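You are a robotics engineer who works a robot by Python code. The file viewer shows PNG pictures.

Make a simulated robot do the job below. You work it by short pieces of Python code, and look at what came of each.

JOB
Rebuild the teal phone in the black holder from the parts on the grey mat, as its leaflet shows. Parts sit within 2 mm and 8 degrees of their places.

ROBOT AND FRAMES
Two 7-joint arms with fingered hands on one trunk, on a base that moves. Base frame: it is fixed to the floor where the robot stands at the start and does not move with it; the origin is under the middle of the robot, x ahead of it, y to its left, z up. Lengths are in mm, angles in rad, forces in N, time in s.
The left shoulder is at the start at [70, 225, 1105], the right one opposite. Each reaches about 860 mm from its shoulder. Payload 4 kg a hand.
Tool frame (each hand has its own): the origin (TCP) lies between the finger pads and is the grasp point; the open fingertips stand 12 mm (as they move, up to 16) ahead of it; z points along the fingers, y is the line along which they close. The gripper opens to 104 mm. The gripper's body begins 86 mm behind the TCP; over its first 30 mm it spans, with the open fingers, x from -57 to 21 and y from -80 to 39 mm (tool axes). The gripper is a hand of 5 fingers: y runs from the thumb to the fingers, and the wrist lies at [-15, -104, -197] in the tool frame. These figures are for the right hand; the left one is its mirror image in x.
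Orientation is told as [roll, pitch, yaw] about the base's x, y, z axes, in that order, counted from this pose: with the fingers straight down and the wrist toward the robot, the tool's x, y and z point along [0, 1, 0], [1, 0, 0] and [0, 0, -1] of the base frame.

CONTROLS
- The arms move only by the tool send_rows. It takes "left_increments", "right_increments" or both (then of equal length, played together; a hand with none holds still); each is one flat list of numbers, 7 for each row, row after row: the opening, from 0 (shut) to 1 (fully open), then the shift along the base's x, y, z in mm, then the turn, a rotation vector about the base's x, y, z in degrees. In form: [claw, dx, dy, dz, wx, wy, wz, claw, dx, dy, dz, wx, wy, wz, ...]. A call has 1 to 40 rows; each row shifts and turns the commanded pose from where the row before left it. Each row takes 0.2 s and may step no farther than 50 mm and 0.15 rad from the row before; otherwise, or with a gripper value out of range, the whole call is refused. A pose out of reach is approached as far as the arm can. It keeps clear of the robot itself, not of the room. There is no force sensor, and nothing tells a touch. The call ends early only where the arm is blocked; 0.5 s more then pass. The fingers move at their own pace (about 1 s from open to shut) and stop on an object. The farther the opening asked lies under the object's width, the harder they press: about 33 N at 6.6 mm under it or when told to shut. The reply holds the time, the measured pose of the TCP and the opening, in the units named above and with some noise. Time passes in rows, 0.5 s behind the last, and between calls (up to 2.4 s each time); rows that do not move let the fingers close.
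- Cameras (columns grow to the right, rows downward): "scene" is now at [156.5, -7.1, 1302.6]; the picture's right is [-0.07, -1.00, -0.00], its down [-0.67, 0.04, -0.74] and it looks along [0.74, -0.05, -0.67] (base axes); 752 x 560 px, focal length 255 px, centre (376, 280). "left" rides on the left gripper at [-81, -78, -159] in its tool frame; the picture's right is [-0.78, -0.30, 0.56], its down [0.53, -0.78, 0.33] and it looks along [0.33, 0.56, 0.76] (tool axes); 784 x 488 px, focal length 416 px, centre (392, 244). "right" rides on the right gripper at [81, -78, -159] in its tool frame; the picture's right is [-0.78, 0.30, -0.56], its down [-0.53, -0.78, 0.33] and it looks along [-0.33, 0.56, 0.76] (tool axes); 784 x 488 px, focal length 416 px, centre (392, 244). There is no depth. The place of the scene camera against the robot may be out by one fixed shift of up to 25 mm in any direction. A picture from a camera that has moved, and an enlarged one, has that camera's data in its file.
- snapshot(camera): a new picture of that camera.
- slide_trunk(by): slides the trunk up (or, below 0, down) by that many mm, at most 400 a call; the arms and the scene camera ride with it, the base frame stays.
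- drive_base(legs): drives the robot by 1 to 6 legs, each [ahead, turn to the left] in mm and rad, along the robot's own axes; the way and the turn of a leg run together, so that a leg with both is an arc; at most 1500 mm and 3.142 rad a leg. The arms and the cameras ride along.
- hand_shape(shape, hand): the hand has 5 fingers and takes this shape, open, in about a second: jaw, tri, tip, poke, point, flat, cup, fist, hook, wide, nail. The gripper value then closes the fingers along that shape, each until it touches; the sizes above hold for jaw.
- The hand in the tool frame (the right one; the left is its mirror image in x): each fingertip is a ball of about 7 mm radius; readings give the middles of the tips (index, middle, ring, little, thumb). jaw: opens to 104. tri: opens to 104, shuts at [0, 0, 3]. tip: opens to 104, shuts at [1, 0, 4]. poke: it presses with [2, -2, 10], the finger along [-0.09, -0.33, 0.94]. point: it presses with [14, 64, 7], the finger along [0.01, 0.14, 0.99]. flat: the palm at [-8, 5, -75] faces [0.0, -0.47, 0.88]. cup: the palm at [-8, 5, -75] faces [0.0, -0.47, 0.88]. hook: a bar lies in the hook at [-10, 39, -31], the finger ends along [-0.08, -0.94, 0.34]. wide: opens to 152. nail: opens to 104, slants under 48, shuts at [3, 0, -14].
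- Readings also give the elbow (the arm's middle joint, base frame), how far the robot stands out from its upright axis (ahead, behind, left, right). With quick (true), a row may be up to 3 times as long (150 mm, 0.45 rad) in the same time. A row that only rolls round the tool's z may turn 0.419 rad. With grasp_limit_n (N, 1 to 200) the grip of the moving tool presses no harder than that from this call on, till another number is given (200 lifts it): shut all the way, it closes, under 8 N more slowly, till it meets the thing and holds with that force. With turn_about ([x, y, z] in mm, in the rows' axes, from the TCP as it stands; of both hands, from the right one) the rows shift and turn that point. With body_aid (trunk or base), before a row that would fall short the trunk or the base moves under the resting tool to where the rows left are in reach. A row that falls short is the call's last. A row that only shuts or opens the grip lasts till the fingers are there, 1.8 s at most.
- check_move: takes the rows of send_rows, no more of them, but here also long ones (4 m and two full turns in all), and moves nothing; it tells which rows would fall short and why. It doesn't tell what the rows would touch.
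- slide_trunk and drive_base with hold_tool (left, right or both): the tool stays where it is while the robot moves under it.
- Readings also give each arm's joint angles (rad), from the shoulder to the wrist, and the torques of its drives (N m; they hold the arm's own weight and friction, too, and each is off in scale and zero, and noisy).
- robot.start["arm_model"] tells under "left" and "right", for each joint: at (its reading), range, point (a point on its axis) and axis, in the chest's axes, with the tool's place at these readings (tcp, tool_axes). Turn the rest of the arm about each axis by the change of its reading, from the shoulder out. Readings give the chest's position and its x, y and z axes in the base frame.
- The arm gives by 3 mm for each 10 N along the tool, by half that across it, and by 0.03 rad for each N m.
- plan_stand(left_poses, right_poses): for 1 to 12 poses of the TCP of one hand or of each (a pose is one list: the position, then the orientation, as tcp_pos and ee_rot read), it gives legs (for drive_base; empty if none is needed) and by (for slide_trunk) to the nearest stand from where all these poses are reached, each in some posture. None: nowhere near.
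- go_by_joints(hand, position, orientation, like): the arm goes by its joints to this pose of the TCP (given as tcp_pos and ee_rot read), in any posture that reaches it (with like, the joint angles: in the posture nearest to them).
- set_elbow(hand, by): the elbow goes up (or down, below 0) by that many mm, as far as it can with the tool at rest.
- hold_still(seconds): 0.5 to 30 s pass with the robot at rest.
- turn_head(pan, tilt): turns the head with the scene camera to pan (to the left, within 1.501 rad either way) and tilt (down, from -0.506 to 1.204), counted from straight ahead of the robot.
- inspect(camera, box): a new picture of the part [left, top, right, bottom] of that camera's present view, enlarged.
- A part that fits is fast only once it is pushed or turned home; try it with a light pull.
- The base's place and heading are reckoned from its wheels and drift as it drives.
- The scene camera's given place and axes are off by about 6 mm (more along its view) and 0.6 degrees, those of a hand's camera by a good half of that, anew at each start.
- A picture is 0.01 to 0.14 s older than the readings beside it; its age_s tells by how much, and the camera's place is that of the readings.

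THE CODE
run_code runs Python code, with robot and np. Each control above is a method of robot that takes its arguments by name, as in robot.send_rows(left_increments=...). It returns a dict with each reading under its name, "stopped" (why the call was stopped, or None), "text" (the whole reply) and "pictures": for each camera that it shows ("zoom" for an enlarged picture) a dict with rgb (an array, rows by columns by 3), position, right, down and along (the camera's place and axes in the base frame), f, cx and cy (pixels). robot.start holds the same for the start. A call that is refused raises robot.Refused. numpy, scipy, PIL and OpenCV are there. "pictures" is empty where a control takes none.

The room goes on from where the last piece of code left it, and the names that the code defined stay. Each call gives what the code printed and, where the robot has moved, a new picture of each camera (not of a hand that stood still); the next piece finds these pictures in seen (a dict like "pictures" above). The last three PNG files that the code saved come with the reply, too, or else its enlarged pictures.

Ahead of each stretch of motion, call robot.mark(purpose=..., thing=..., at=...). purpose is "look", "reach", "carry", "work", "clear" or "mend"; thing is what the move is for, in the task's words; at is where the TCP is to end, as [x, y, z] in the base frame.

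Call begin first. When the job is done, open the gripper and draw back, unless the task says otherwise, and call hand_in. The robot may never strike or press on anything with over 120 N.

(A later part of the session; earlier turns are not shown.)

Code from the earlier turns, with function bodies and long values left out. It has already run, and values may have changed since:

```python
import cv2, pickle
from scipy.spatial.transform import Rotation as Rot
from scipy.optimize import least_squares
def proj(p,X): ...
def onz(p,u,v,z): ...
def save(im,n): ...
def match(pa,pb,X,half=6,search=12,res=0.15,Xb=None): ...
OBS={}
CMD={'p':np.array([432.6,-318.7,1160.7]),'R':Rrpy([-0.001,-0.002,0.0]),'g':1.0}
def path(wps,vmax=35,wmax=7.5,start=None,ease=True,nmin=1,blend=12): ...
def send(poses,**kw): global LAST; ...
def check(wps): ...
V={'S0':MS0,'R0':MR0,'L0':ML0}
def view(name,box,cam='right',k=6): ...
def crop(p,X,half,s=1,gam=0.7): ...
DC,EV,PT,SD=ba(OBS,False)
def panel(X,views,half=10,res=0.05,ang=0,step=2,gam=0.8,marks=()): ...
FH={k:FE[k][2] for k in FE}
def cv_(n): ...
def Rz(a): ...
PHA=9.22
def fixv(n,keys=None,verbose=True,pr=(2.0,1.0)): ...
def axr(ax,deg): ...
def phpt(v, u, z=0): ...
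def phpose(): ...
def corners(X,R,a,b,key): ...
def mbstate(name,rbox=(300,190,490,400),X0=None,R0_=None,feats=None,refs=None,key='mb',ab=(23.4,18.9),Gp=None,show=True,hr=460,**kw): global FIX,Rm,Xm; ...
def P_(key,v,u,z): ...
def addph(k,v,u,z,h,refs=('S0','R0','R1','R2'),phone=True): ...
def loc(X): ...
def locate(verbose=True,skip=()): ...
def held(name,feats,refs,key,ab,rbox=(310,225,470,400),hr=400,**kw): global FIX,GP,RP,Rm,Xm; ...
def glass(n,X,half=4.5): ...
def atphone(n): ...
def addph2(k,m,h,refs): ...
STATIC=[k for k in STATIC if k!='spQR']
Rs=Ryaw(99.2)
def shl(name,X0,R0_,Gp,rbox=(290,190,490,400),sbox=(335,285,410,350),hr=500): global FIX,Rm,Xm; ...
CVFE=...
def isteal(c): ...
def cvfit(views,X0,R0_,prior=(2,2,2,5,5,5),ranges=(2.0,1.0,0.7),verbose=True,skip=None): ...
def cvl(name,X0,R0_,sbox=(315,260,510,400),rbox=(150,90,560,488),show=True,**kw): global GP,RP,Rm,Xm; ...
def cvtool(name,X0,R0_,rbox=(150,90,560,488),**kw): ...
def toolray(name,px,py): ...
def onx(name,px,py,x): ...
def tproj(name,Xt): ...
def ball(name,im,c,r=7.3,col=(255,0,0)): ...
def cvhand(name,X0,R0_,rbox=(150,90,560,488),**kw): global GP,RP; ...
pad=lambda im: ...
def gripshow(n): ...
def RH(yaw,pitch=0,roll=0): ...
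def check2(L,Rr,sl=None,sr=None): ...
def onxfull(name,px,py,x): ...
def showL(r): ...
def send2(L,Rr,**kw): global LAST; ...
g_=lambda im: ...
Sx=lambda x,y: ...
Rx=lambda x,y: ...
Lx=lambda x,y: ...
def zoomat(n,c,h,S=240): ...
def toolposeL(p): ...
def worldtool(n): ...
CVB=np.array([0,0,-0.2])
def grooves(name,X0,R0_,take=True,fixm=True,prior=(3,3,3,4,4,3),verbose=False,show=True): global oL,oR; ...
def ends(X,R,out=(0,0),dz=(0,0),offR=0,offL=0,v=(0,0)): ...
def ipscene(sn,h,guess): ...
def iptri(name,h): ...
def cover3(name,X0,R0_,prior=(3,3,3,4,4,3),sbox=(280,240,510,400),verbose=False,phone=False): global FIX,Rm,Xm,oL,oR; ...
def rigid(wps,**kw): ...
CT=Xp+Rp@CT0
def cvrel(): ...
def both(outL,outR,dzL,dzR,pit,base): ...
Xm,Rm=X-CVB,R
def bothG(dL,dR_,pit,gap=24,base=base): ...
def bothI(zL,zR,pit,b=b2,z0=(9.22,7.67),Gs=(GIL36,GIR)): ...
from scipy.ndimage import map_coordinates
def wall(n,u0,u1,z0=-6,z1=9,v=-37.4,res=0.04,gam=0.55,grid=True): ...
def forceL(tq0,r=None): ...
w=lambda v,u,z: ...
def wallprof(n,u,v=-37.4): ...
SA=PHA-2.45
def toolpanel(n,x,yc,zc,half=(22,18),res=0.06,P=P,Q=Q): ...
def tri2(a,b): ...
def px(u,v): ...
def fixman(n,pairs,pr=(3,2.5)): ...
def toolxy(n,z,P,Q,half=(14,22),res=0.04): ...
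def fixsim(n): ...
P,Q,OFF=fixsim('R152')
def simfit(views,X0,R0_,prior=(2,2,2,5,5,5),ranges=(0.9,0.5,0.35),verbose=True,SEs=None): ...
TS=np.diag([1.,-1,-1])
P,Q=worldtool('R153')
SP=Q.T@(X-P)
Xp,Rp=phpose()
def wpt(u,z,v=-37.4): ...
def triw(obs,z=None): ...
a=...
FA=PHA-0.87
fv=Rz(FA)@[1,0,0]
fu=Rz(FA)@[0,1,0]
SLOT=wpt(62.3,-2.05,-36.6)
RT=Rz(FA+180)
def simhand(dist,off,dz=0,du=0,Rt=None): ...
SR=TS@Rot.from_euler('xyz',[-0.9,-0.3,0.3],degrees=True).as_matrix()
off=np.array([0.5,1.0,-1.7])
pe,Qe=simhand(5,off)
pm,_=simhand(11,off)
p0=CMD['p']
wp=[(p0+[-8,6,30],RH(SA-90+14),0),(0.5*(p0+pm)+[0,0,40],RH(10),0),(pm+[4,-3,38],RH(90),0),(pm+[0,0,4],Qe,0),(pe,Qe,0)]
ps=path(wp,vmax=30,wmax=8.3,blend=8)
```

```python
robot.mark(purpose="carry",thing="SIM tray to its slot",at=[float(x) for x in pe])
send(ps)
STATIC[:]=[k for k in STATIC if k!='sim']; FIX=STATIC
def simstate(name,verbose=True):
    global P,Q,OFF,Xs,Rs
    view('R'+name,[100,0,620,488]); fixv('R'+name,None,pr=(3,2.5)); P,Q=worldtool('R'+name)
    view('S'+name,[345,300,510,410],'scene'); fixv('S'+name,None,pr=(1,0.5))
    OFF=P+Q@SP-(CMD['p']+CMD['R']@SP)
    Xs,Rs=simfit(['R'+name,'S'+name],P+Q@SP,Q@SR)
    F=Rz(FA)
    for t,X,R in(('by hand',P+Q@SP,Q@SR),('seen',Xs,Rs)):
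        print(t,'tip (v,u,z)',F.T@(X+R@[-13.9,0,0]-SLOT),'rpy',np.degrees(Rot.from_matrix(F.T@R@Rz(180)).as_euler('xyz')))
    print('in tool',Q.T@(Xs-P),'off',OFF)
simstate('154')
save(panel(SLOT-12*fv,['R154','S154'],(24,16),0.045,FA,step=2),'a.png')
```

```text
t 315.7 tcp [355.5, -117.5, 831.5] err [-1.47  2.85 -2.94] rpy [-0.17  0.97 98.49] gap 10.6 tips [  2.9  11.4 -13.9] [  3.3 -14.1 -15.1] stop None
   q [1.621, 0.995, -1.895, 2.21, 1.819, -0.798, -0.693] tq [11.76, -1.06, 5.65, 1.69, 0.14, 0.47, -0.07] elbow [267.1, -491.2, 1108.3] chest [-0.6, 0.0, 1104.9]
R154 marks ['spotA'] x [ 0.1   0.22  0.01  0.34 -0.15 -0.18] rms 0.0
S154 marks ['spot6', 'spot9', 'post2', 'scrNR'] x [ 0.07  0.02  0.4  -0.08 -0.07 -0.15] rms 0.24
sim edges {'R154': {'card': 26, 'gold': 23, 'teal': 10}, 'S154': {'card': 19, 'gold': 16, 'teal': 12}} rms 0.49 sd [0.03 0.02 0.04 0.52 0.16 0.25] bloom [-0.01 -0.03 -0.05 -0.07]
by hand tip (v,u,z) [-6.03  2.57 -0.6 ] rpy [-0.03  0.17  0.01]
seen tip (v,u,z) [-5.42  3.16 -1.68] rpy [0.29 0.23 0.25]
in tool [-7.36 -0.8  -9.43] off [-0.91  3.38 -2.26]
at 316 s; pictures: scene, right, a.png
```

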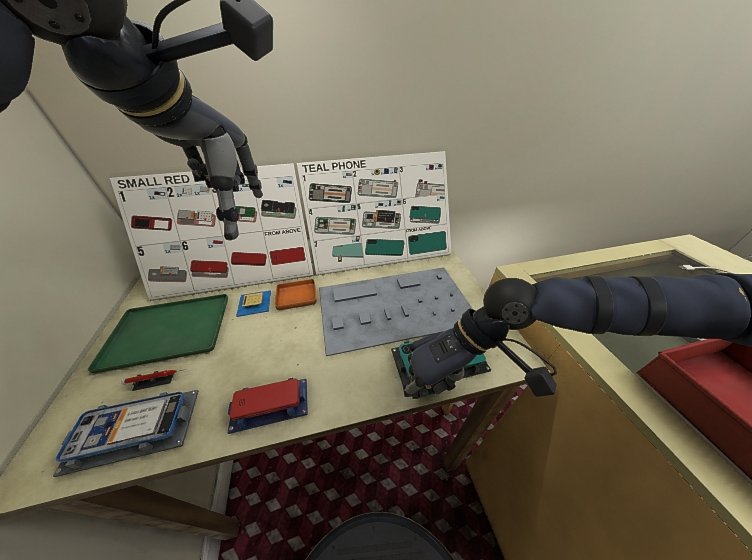

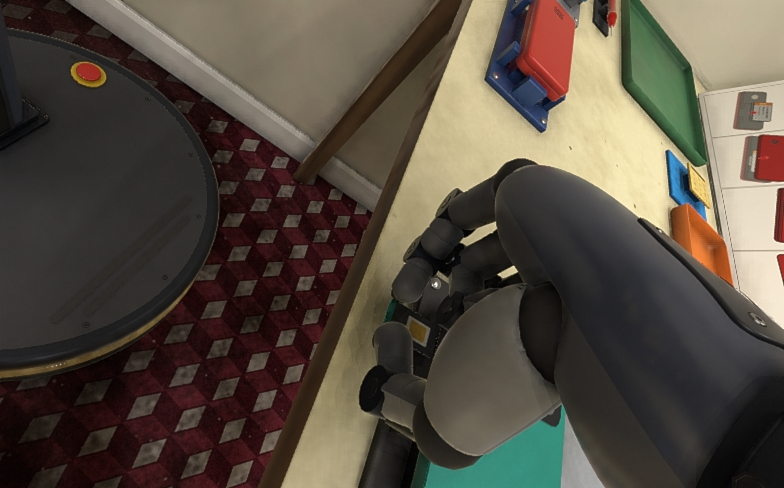

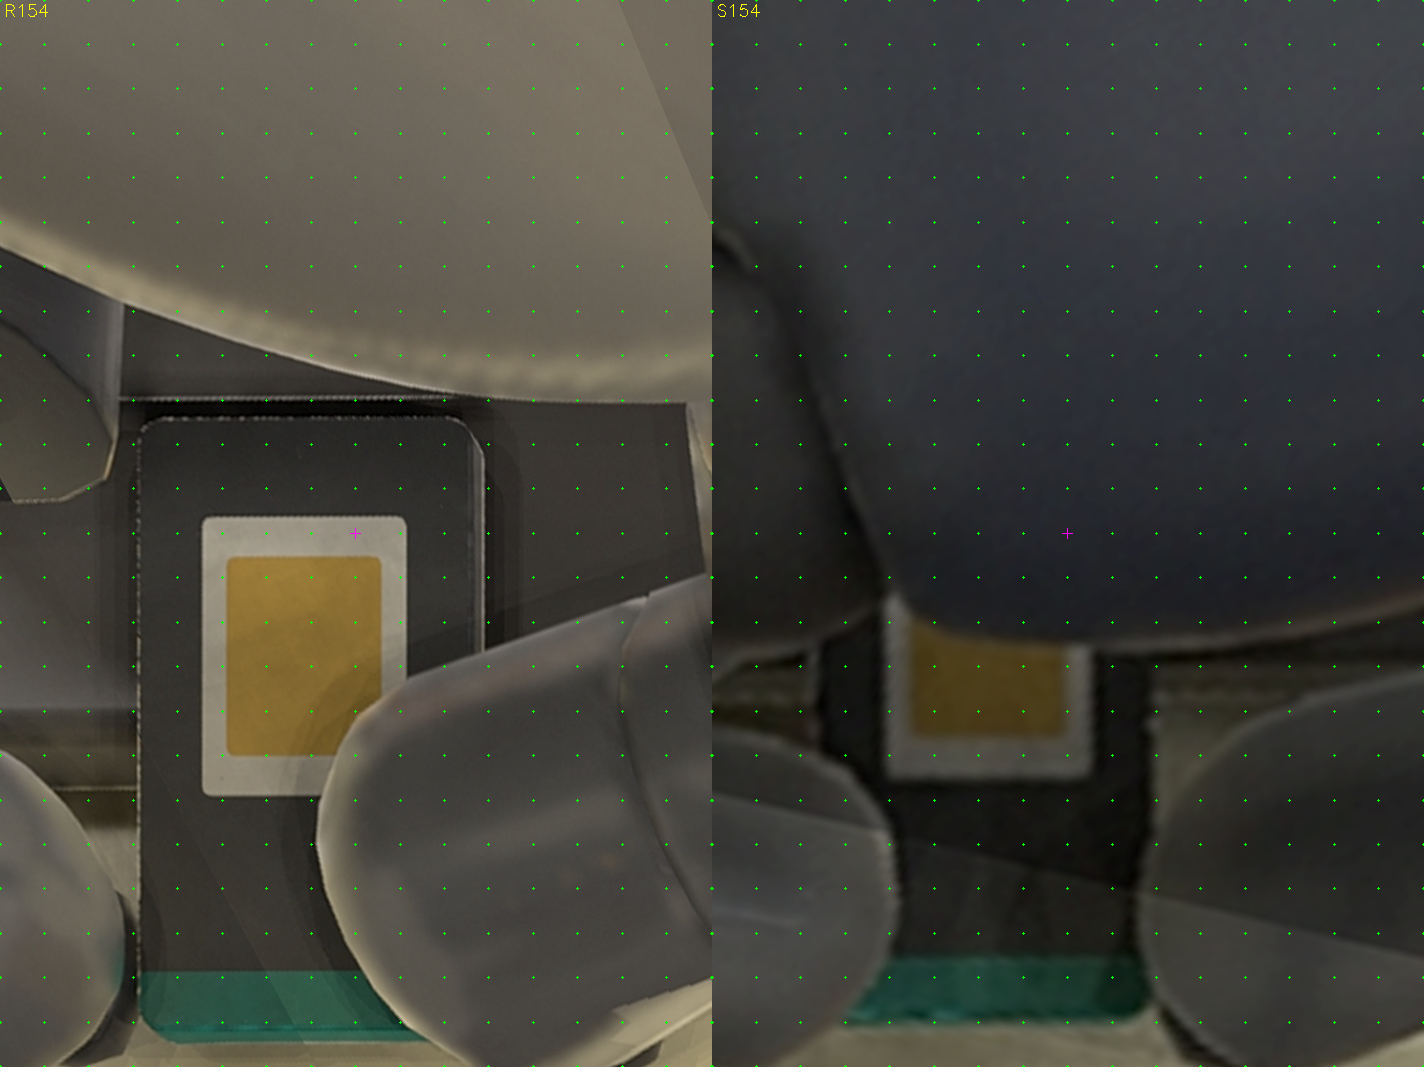

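```python
ims=[panel(PT[k],['R154','S154','S153','L140' if k!='spotA' else 'S0'],7,0.04,PHA) for k in['scrNL','post1','spotA']]
save(np.vstack(ims),'a.png')
save(V['R154']['rgb'][1200:,1200:3000][::1,::1],'b.png')
```

```text
at 316 s; pictures: a.png, b.png
```

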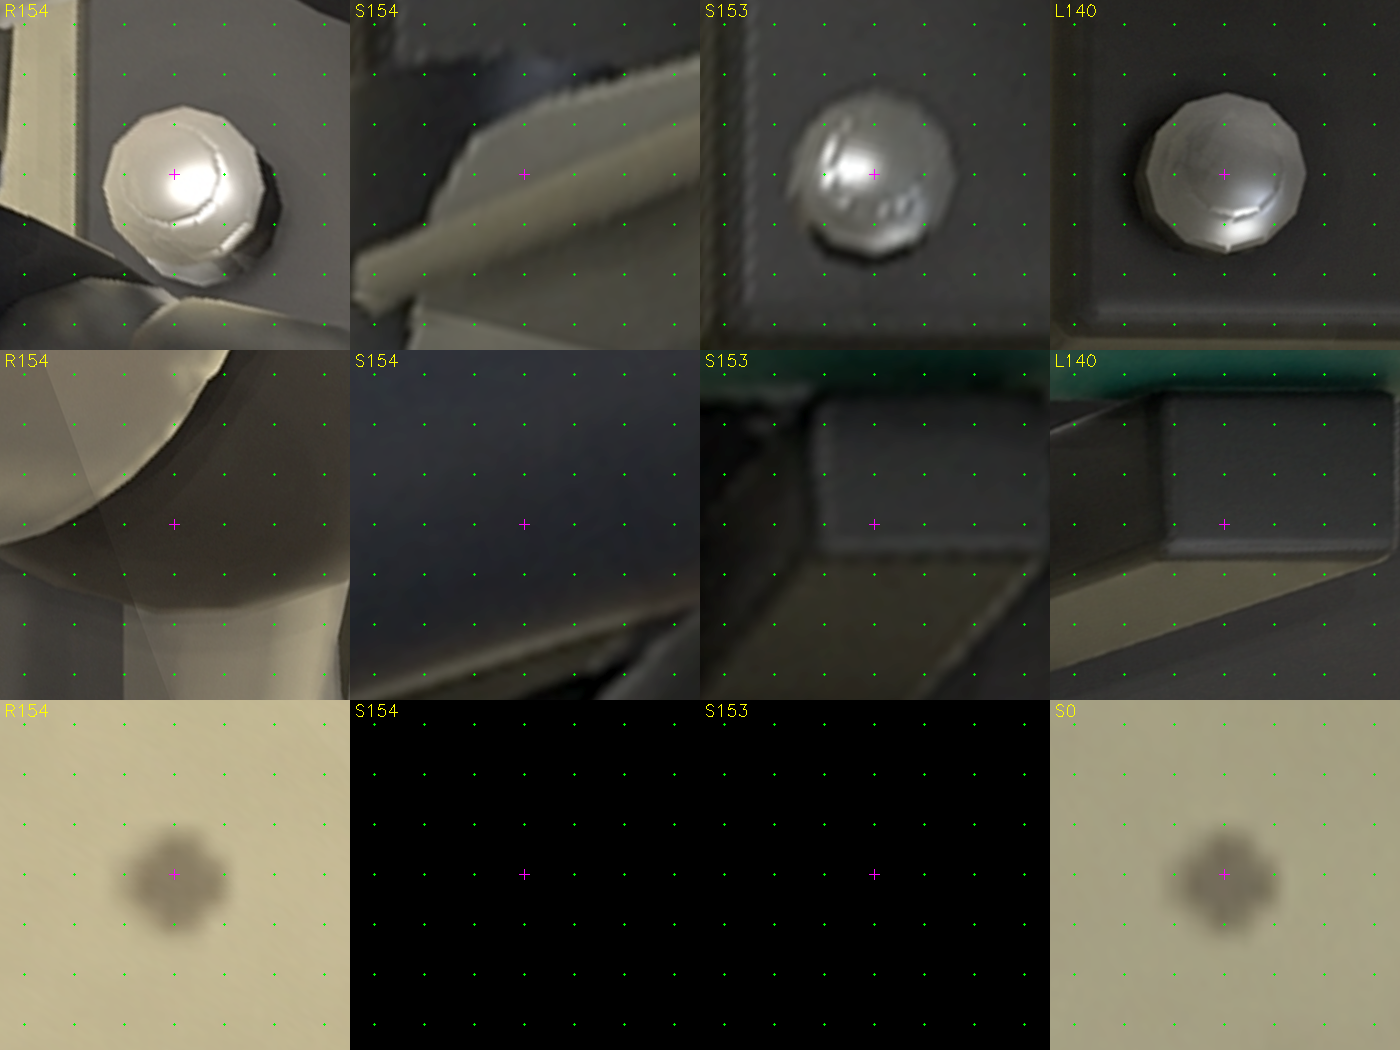

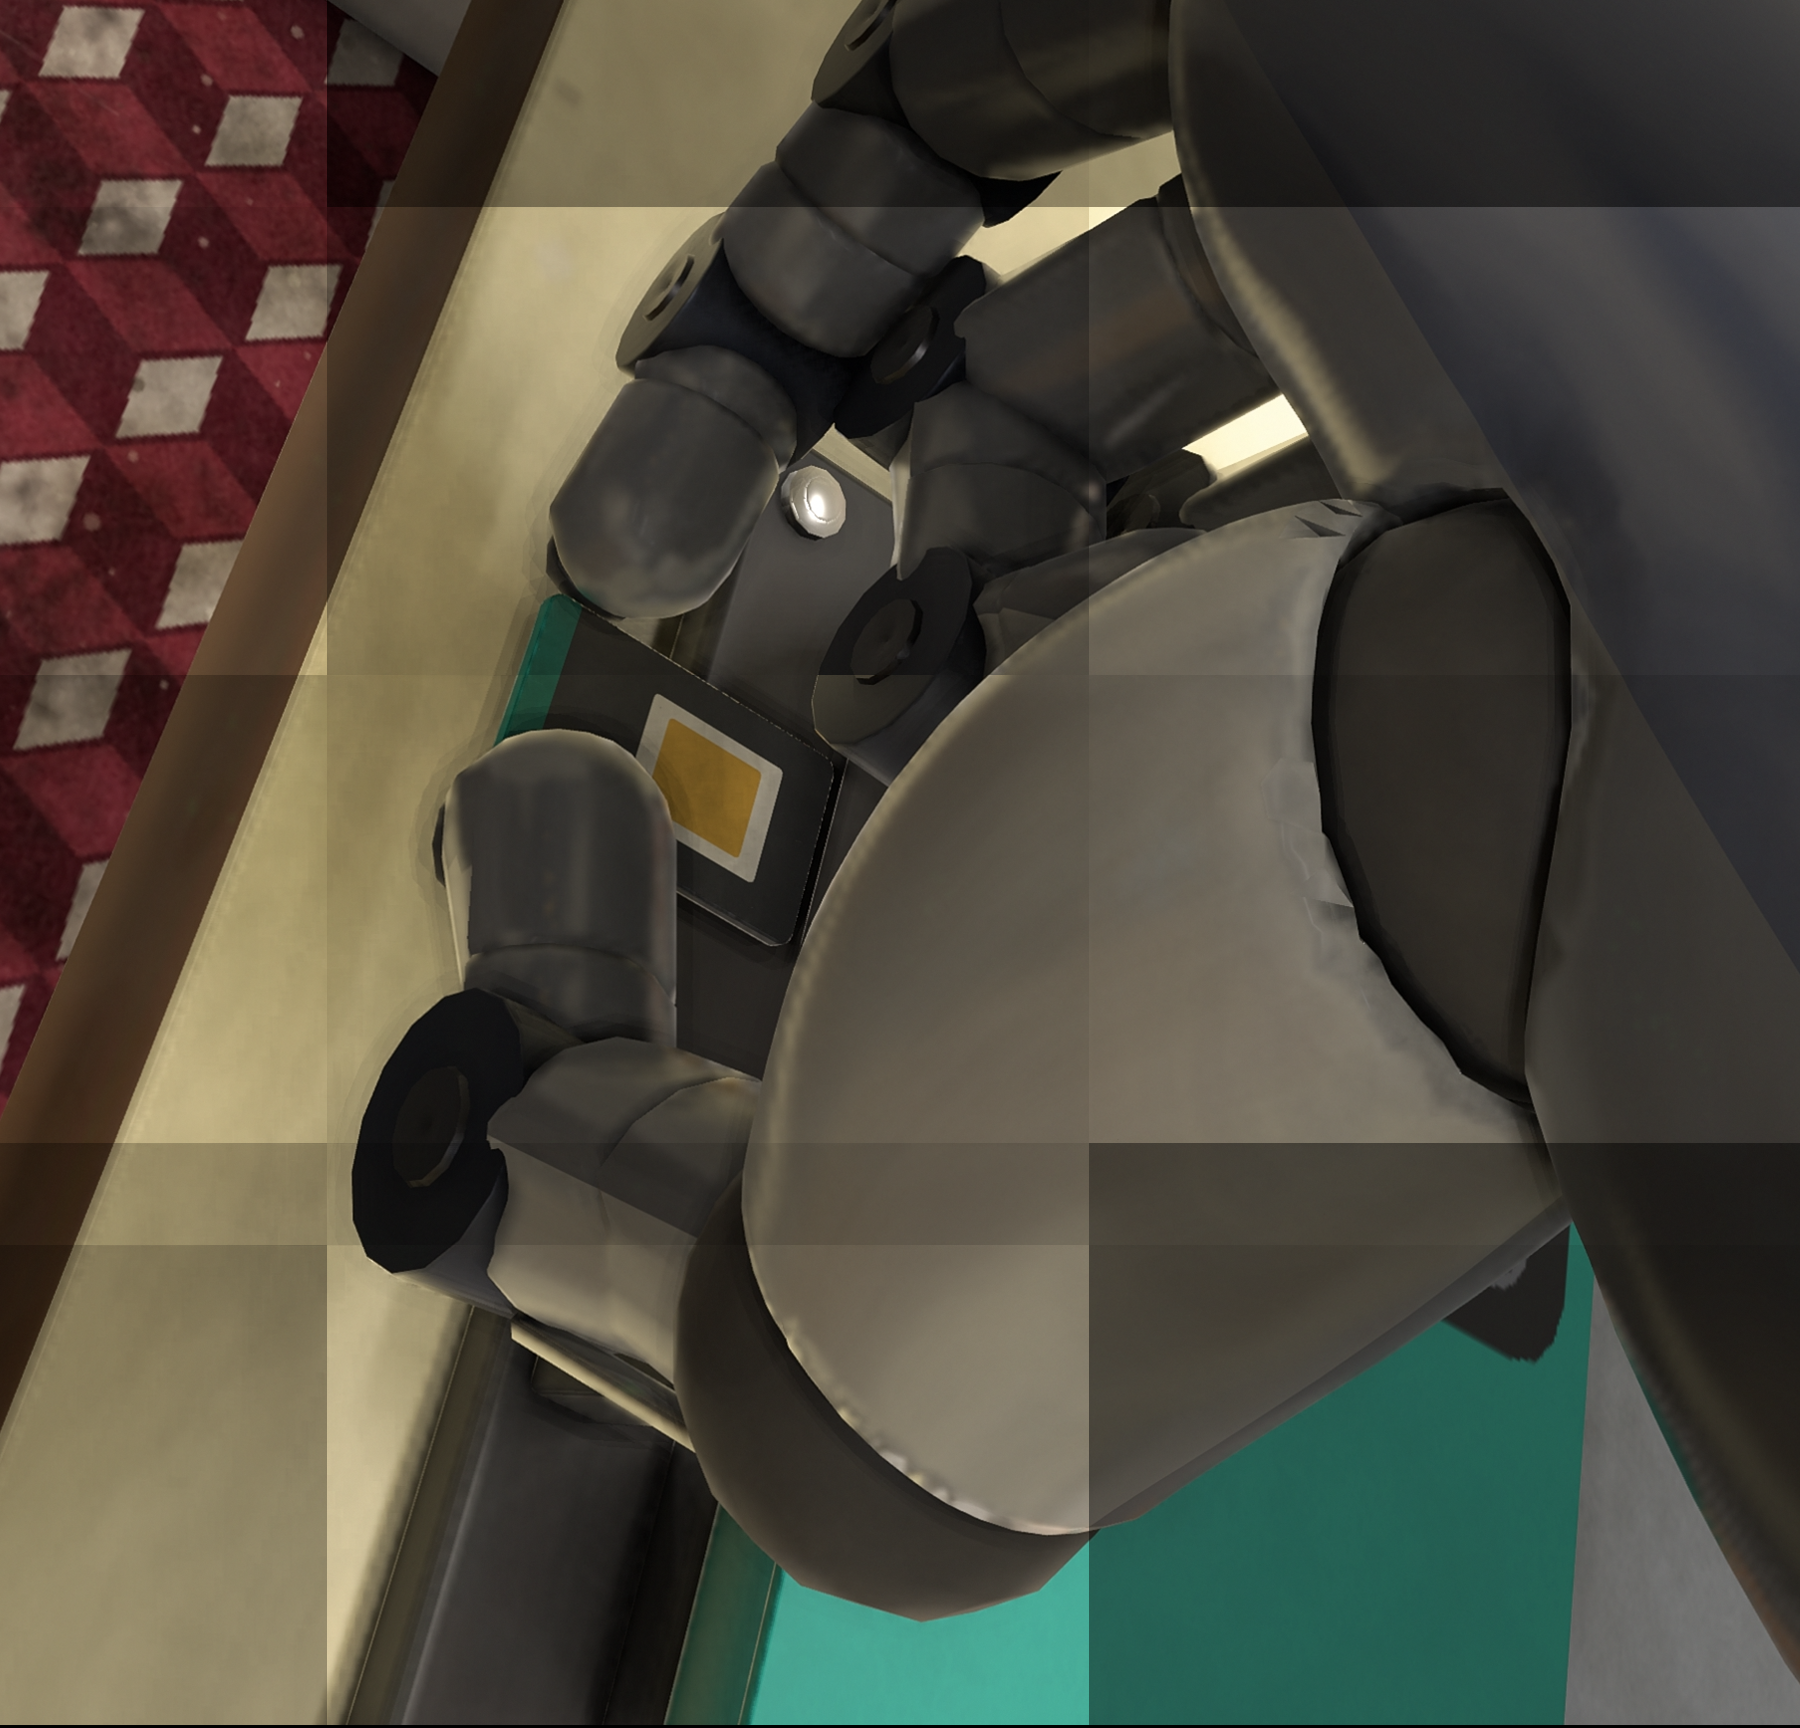

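```python
p=cv_('R154'); OBS['scrNL']['R154c']=None
uvs=proj(p,PT['scrNL']+Rz(PHA)@[-0.52,-0.40,0])[0]; uvA=proj(p,PT['spotA'])[0]; OBS['scrNL'].pop('R154c')
def simS(n,X0,R0_):
    X,R=simfit([n],X0,R0_,prior=(2,2,0.01,0.01,0.01,0.3),verbose=False,ranges=(1.2,0.6,0.35)); return X,R
def jointfix(name,pairs,X0,R0_,pr=(3,2.5)):
    n='R'+name; XS,RS_=simS('S'+name,X0,R0_); ps_=cv_('S'+name); ref=np.array([3.0,0,0]); uS=proj(ps_,XS+RS_@ref)[0]; sc=np.array([1e-3]*3+[1]*3)
    def rs(x):
        EV[n]=x*sc; q=cv_(n); P,Q=worldtool(n)
        return np.r_[np.concatenate([(proj(q,a)[0]-b)/w for a,b,w in pairs]),(proj(ps_,P+Q@(SP+SR@ref))[0]-uS)/0.3,x[:3]/pr[0],x[3:]/pr[1]]
    s=least_squares(rs,np.zeros(6),loss='soft_l1'); rs(s.x); P,Q=worldtool(n)
    print(n,s.x,'res',s.fun[:-6],'sd',np.sqrt(np.diag(np.linalg.inv(s.jac.T@s.jac))))
    F=Rz(FA); print('tip (v,u,z)',F.T@(P+Q@(SP+SR@[-13.9,0,0])-SLOT),'rpy',np.degrees(Rot.from_matrix(F.T@Q@SR@Rz(180)).as_euler('xyz')))
    return P,Q
# the tray as it lies in the hand picture now
EV.pop('R154',None); P,Q=worldtool('R154'); X,R=simfit(['R154'],P+Q@SP,Q@SR,prior=(2,2,0.01,0.01,0.01,1)); print('in tool',Q.T@(X-P),np.degrees(Rot.from_matrix(TS@Q.T@R).as_euler('xyz')))
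P,Q=jointfix('154',[(PT['scrNL'],uvs,1.0),(PT['spotA'],uvA,1.5)],Xs,Rs)
XC,RC=cvfit(['S153'],Xm+CVB+[-0.4,0,-0.3],Rz(PHA-0.6),prior=(2,2,0.01,0.01,0.01,2),ranges=(1.5,1,0.7)); print('cover by S153',Rp.T@(XC-CVB-CT),np.degrees(Rot.from_matrix(Rp.T@RC).as_euler('xyz')))
X2,R2=cvfit(['R154'],XC,RC,prior=(2,0.5,2,0.05,0.05,0.3),ranges=(1.5,1,0.7)); print('cover by R154',Rp.T@(X2-CVB-CT),np.degrees(Rot.from_matrix(Rp.T@R2).as_euler('xyz')))
save(np.vstack([wall(n,-10,30,-7,9,res=0.04) for n in('R154','L150','S153')]),'a.png')
```

```text
sim edges {'R154': {'card': 26, 'gold': 23, 'teal': 10}} rms 0.59 sd [0.02 0.02 0.01 0.01 0.01 0.23] bloom [-0.06 -0.  ]
in tool [ -6.72  -1.31 -10.49] [-0.9  -0.31  0.05]
R154 [ 0.68 -0.06 -0.91  0.96 -0.    0.83] res [ 0.05  0.07 -0.06 -0.12  0.03 -0.03] sd [1.96 1.54 2.18 0.36 0.41 0.16]
tip (v,u,z) [-5.18  3.29 -1.06] rpy [-0.03  0.17  0.08]
cover feats {'S153': [0, 1, 2, 3, 4, 5, 6]} edges {'S153': [46, 46, 18, 18]} rms 0.26 sd [0.05 0.04 0.01 0.01 0.01 0.06]
cover by S153 [ 0.07 -0.22  0.02] [-0.   -0.   -0.47]
cover feats {'R154': [4]} edges {'R154': [3, 11, 0, 0]} rms 0.05 sd [0.37 0.32 0.39 0.05 0.05 0.23]
cover by R154 [ 0.15 -0.08 -0.14] [-0.    0.   -0.41]
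at 316 s; pictures: a.png
```

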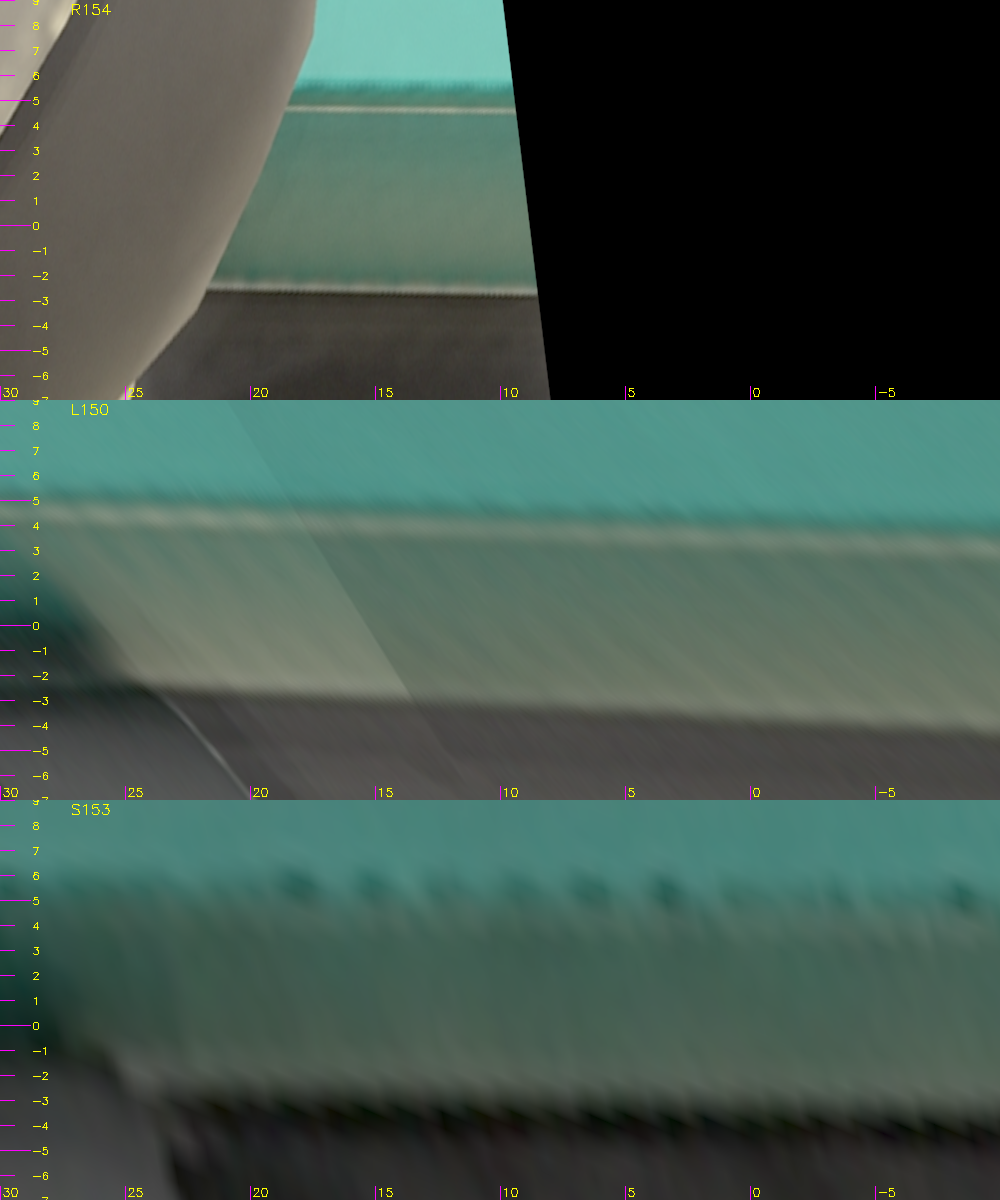

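```python
SP=np.array([-6.72,-1.31,-10.49]); SR=TS@Rot.from_euler('xyz',[-0.9,-0.3,0.15],degrees=True).as_matrix()
V['R154c']=V['R154']; EV['R154c']=EV['R154'].copy(); OBS['scrNL']['R154c']=uvs
p0=CMD['p'].copy(); R1=CMD['R']; F=Rz(FA)
ps=[(p0+F@np.array(d),R1,0) for d in([0,-1.6,0.7],[0.3,-3.4,1.2],[1.2,-3.7,1.2],[2.4,-3.7,1.2],[3.2,-3.7,1.2])]
robot.mark(purpose="carry",thing="SIM tray to its slot",at=[float(x) for x in ps[-1][0]])
send(ps)
def simstate(name,guess):
    global P,Q,Xs,Rs
    n='R'+name; view(n,[100,0,620,488]); view('S'+name,[345,300,510,410],'scene'); fixv('S'+name,None,pr=(1,0.5))
    EV[n]=EV['R154'].copy(); p=cv_(n); pairs=[]
    for k,ref,h,w in(('scrNL','R154c',3.4,1.0),('spotA','R154c',FH['spotA'],1.5)):
        m=match(cv_(ref),p,PT[k],h,3,0.08)
        if m and m[2]>0.85: pairs.append((PT[k],m[1],w))
        print(k,m and round(m[2],2))
    EV.pop(n); P,Q=worldtool(n); X,R=simfit([n],P+Q@SP,Q@SR,prior=(2,2,0.01,0.01,0.01,1),verbose=False); print('in tool',Q.T@(X-P),np.degrees(Rot.from_matrix(TS@Q.T@R).as_euler('xyz')))
    EV[n]=EV['R154'].copy(); P,Q=worldtool(n); X,R=P+Q@SP,Q@SR
    for _ in range(2): P,Q=jointfix(name,pairs,X,R); X,R=P+Q@SP,Q@SR
    Xs,Rs=X,R
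    X2,R2=cvfit([n],XC,RC,prior=(2,0.5,2,0.05,0.05,0.3),ranges=(1.5,1,0.7)); print('cover by hand view, against S153',Rp.T@(X2-XC))
simstate('155',None)
save(panel(SLOT-6*fv,['R155','S155'],(14,13),0.035,FA,step=2,gam=0.55),'a.png')
```

```text
t 317.1 tcp [360.6, -121.1, 834.4] err [-0.1   2.41 -1.24] rpy [-0.17  0.97 98.49] gap 10.6 tips [  2.9  11.4 -13.9] [  3.3 -14.1 -15.1] stop None
   q [1.62, 1.004, -1.887, 2.196, 1.838, -0.812, -0.719] tq [11.7, -1.22, 5.8, 1.7, 0.3, 0.3, -0.16] elbow [263.9, -492.9, 1106.4] chest [-0.7, 0.0, 1104.9]
S155 marks ['spot6', 'spot8', 'spot9', 'post2', 'scrNR'] x [ 0.03 -0.    0.34 -0.08 -0.08 -0.18] rms 0.26
scrNL 0.41
spotA 1.0
in tool [ -6.72  -1.31 -10.49] [-0.9  -0.3   0.02]
R155 [ 0.19  0.34 -0.15  1.34 -0.18  0.09] res [ 0.   -0.02  0.01  0.01] sd [2.69 2.15 2.27 0.62 0.95 0.45]
tip (v,u,z) [-1.65 -1.44  0.57] rpy [ 0.01  0.19 -0.11]
R155 [ 0.19  0.34 -0.15  1.34 -0.17  0.09] res [ 0.   -0.02  0.01  0.01] sd [2.69 2.15 2.27 0.62 0.95 0.45]
tip (v,u,z) [-1.65 -1.44  0.57] rpy [ 0.01  0.19 -0.11]
cover feats {'R155': []} edges {'R155': [3, 11, 0, 0]} rms 0.05 sd [0.49 0.5  0.47 0.05 0.05 0.27]
cover by hand view, against S153 [ 0.46 -0.07 -0.45]
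at 317 s; pictures: scene, right, a.png
```

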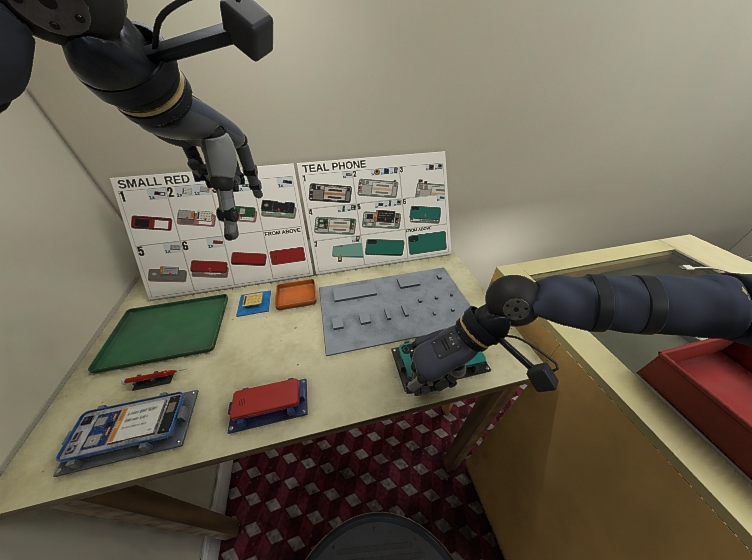

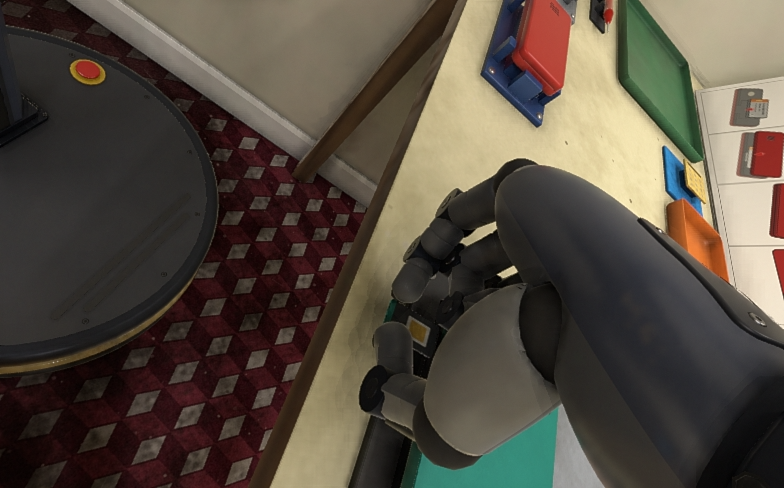

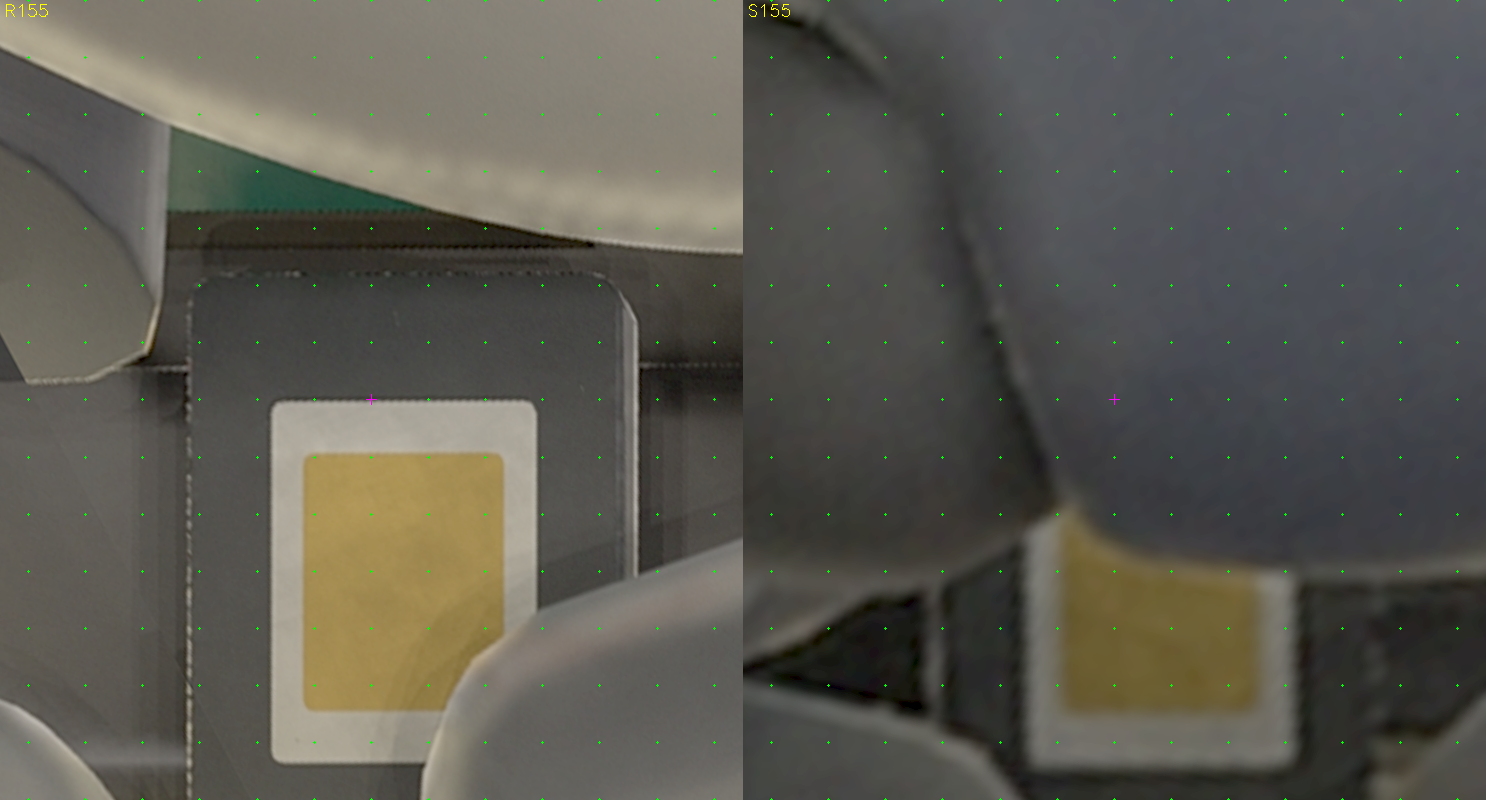

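```python
def planefeats(n):
    p=cv_(n); out=[]
    def px(u,v): return ((u-100)*6,v*6)
    # carpet
    for u,v in((250,330),(280,400),(230,440),(300,290),(150,440),(250,220),(330,250),(200,400),(120,460)): out.append((onz(p,*px(u,v),0.0),35,12,0.6))
    for k in('spotA','spotB','spotC','spotD','spot7'): out.append((PT[k],4,3,0.1))
    return out
PF=planefeats('R154')
# specks on the table, the blue holder's screws and corner, the camera island
p=cv_('R154'); px=lambda u,v:((u-100)*6,v*6)
PF+=[(onz(p,*px(394,215.5),821.86),3.5,3,0.08),(onz(p,*px(544,124),828),5,3,0.1),(onz(p,*px(492,76),828),5,3,0.12),(XC+RC@np.array(CVFE[4][0],float),CVFE[4][1],2,0.08)]
print(CVFE)
def relpairs(n,ref='R154'):
    pr=[]
    for X,h,s,res in PF:
        try: m=match(cv_(ref),cv_(n),X,h,s,res)
        except Exception as e: m=None
        if m and m[2]>0.9: pr.append((X,m[1],0.7))
    return pr
pairs=relpairs('R155'); print(len(pairs),len(PF))
P,Q=jointfix('155',pairs,Xs,Rs,pr=(5,3))
X2,R2=cvfit(['R155'],XC,RC,prior=(2,0.5,2,0.05,0.05,0.3),ranges=(1.5,1,0.7)); print('cover by hand view, against S153',Rp.T@(X2-XC))
def wallF(n,u0,u1,z0,z1,res=0.02,gam=0.5,dv=0):
    p=cv_(n); us=np.arange(u1,u0,-res); zs=np.arange(z1,z0,-res); U,Z=np.meshgrid(us,zs)
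    W=SLOT+np.stack([np.full(U.size,dv),U.ravel(),Z.ravel()],1)@Rz(FA).T; uv=proj(p,W)-0.5
    im=np.stack([map_coordinates(p['rgb'][...,c].astype(float),[uv[:,1],uv[:,0]],order=1) for c in range(3)],-1).reshape(*U.shape,3)
    im=(255*(im/255.)**gam).astype(np.uint8).copy()
    for z in range(int(np.ceil(z0)),int(z1)+1):
        for u in range(int(np.ceil(u0)),int(u1)+1): cv2.drawMarker(im,(int((u1-u)/res),int((z1-z)/res)),(255,0,255) if u==0 or z==0 else (0,255,0),cv2.MARKER_CROSS,4,1)
    cv2.putText(im,n,(6,14),0,0.5,(255,255,0),1); return im
save(np.vstack([wallF(n,-12,12,-5,4) for n in('R155','L150','S153')]),'a.png')
```

```text
[((24.55, 66.0, 1), 6.5), ((24.55, 46.9, 1), 5.2), ((18.1, 55.9, 1), 2.8), ((31.2, 72.3, 1), 3), ((31.5, 40.5, 1), 3.2), ((15.5, 72.5, 1), 3.2), ((15.5, 40.5, 1), 3.2)]
13 18
R155 [-0.43  0.76 -0.41  1.19 -0.33  0.05] res [ 0.16 -0.52  0.16  0.42 -2.74  1.15  0.13 -0.03  0.15 -0.45  0.19 -0.03  0.32  0.12 -0.04 -0.14  0.01 -0.2  -0.05 -0.05 -0.75  0.37 -0.03 -0.13  0.1  -0.33
  0.56  0.85] sd [0.19 0.16 0.24 0.08 0.09 0.09]
tip (v,u,z) [-1.75 -1.45  0.61] rpy [-0.01  0.15 -0.13]
cover feats {'R155': []} edges {'R155': [4, 11, 0, 0]} rms 0.57 sd [0.49 0.5  0.47 0.05 0.05 0.27]
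cover by hand view, against S153 [ 0.38 -0.06 -0.38]
at 317 s; pictures: a.png
```

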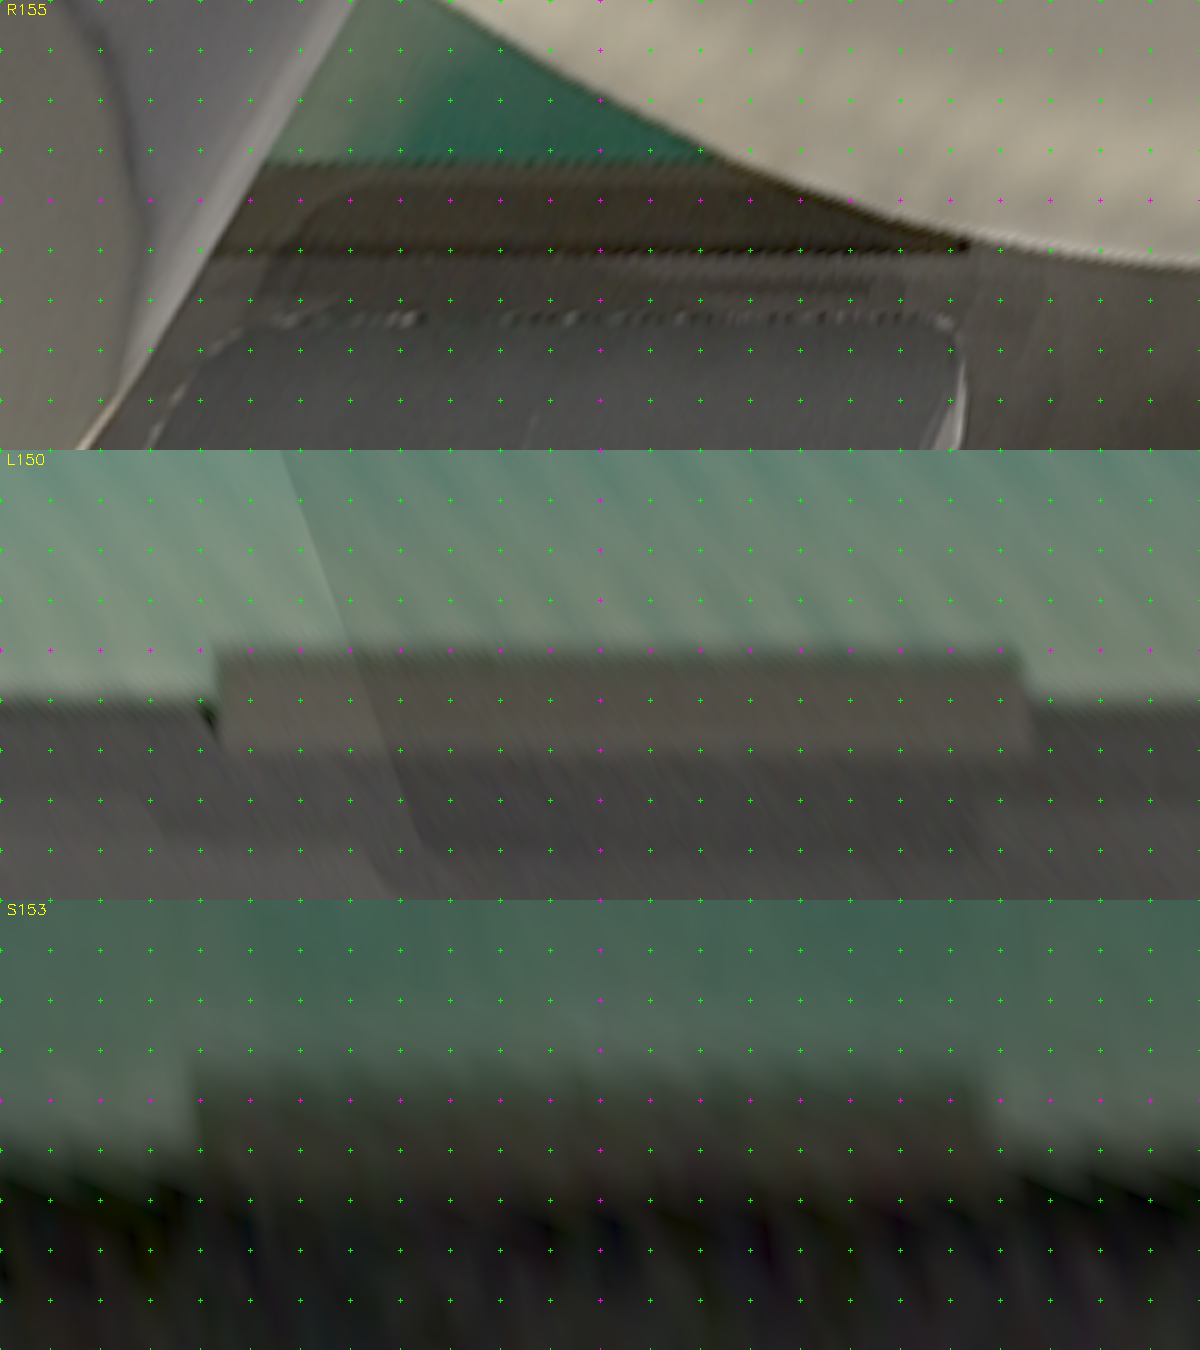

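```python
a=wallF('R155',-12,-4,-3,2,res=0.008,gam=0.45)
b=wall('R112',51,59,-5,0,res=0.008,gam=0.45)
save(np.vstack([a,b[:,:a.shape[1]]]),'a.png')
print(Rp.T@(cv_('R112')['position']-Xp),Rp.T@(cv_('R155')['position']-Xp))
```

```text
[-96.94  -6.11 149.57] [-142.12   -9.1   144.52]
at 317 s; pictures: a.png
```

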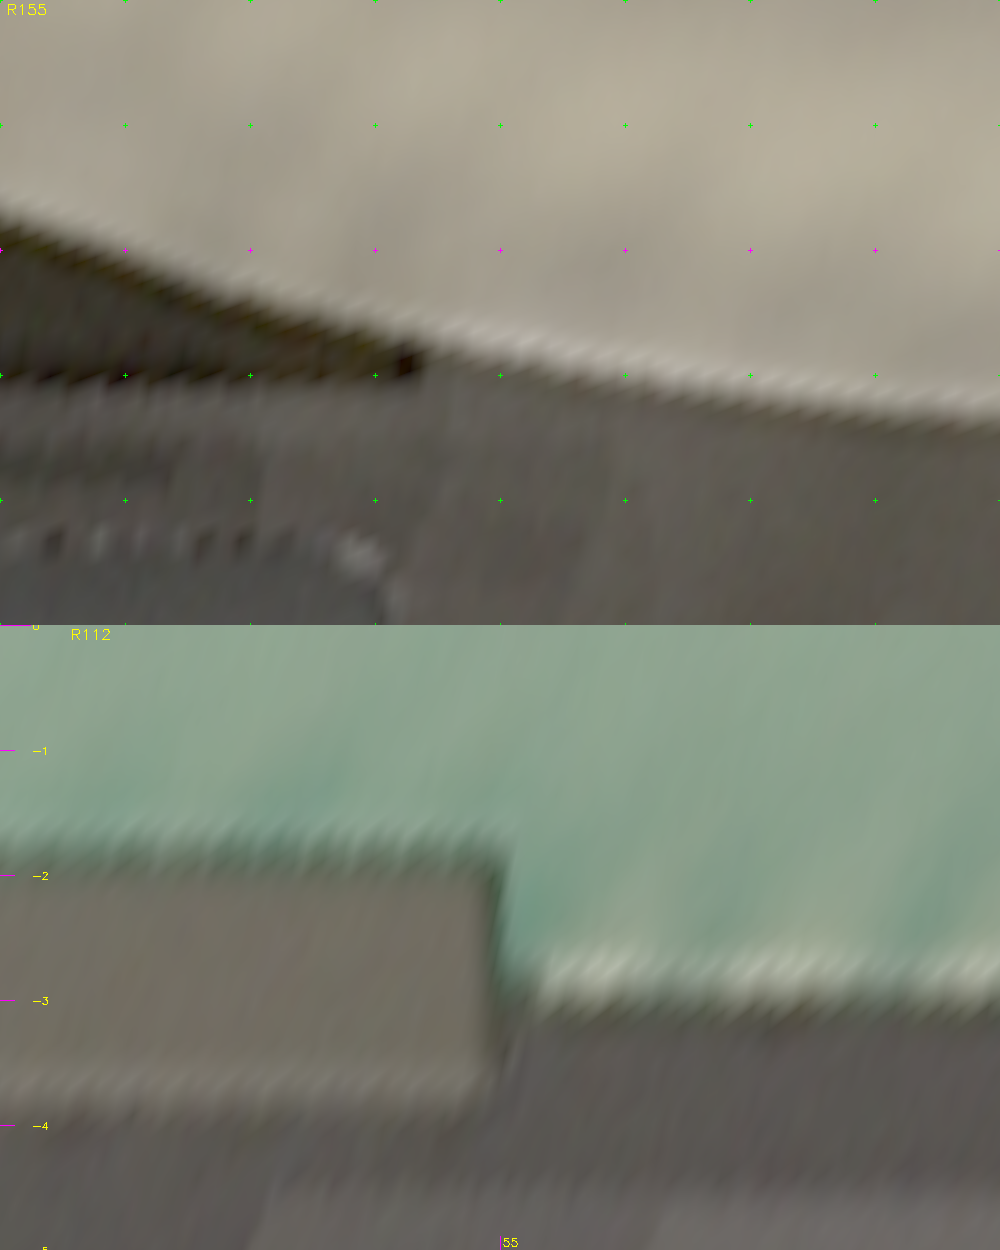

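```python
pts={'scrFL':phpt(42.1,101,-16.3),'endL':phpt(-9,103,0.3),'plNL':phpt(-48,107,-17),'post2':PT['post2'],'scrNR':PT['scrNR'],'spot9':PT['spot9'],'speck':onz(cv_('R154'),(394-100)*6,215.5*6,821.86),'isl':XC+RC@[24.55,66,1],'matNL':phpt(62,262,-18.4)}
for k,X in pts.items():
    row=[]
    for n in('S150','S151','S154','S155'):
        try: m=match(cv_('S153'),cv_(n),X,5,2,0.1)
        except Exception: m=None
        row.append((n,round(m[2],2),(Rp.T@(onz(cv_(n),*m[1],X[2])-X))[:2].round(2)) if m and m[2]>0.85 else None)
    print(k,row)
save(np.vstack([wallF(n,-12,12,-4,3) for n in('S150','S151','S153','S153p')]),'a.png')
save(panel(SLOT+[0,0,-10],['S153','S155'],(70,70),0.18,PHA,step=10),'b.png')
```

```text
scrFL [None, ('S151', 0.99, array([0.03, 0.02])), ('S154', 0.98, array([ 0.07, -0.05])), ('S155', 0.98, array([ 0.06, -0.06]))]
endL [None, ('S151', 0.99, array([0.02, 0.  ])), ('S154', 0.99, array([ 0.13, -0.03])), ('S155', 0.99, array([ 0.13, -0.03]))]
plNL [None, ('S151', 1.0, array([ 0.04, -0.02])), None, ('S155', 0.85, array([-1.87, -0.16]))]
post2 [('S150', 0.93, array([ 0.03, -0.02])), ('S151', 0.98, array([ 0.04, -0.01])), ('S154', 0.95, array([ 0.07, -0.08])), ('S155', 0.95, array([ 0.08, -0.07]))]
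scrNR [('S150', 0.96, array([ 0.07, -0.02])), ('S151', 1.0, array([ 0.02, -0.  ])), ('S154', 0.98, array([ 0.08, -0.03])), ('S155', 0.98, array([ 0.07, -0.03]))]
spot9 [('S150', 0.92, array([ 0.05, -0.03])), ('S151', 0.99, array([ 0.03, -0.01])), ('S154', 0.99, array([ 0.03, -0.01])), ('S155', 0.99, array([ 0.03, -0.04]))]
speck [None, None, None, None]
isl [None, ('S151', 1.0, array([0.02, 0.  ])), ('S154', 0.99, array([ 0.07, -0.  ])), ('S155', 0.99, array([ 0.06, -0.01]))]
matNL [None, None, None, None]
at 317 s; pictures: a.png, b.png
```

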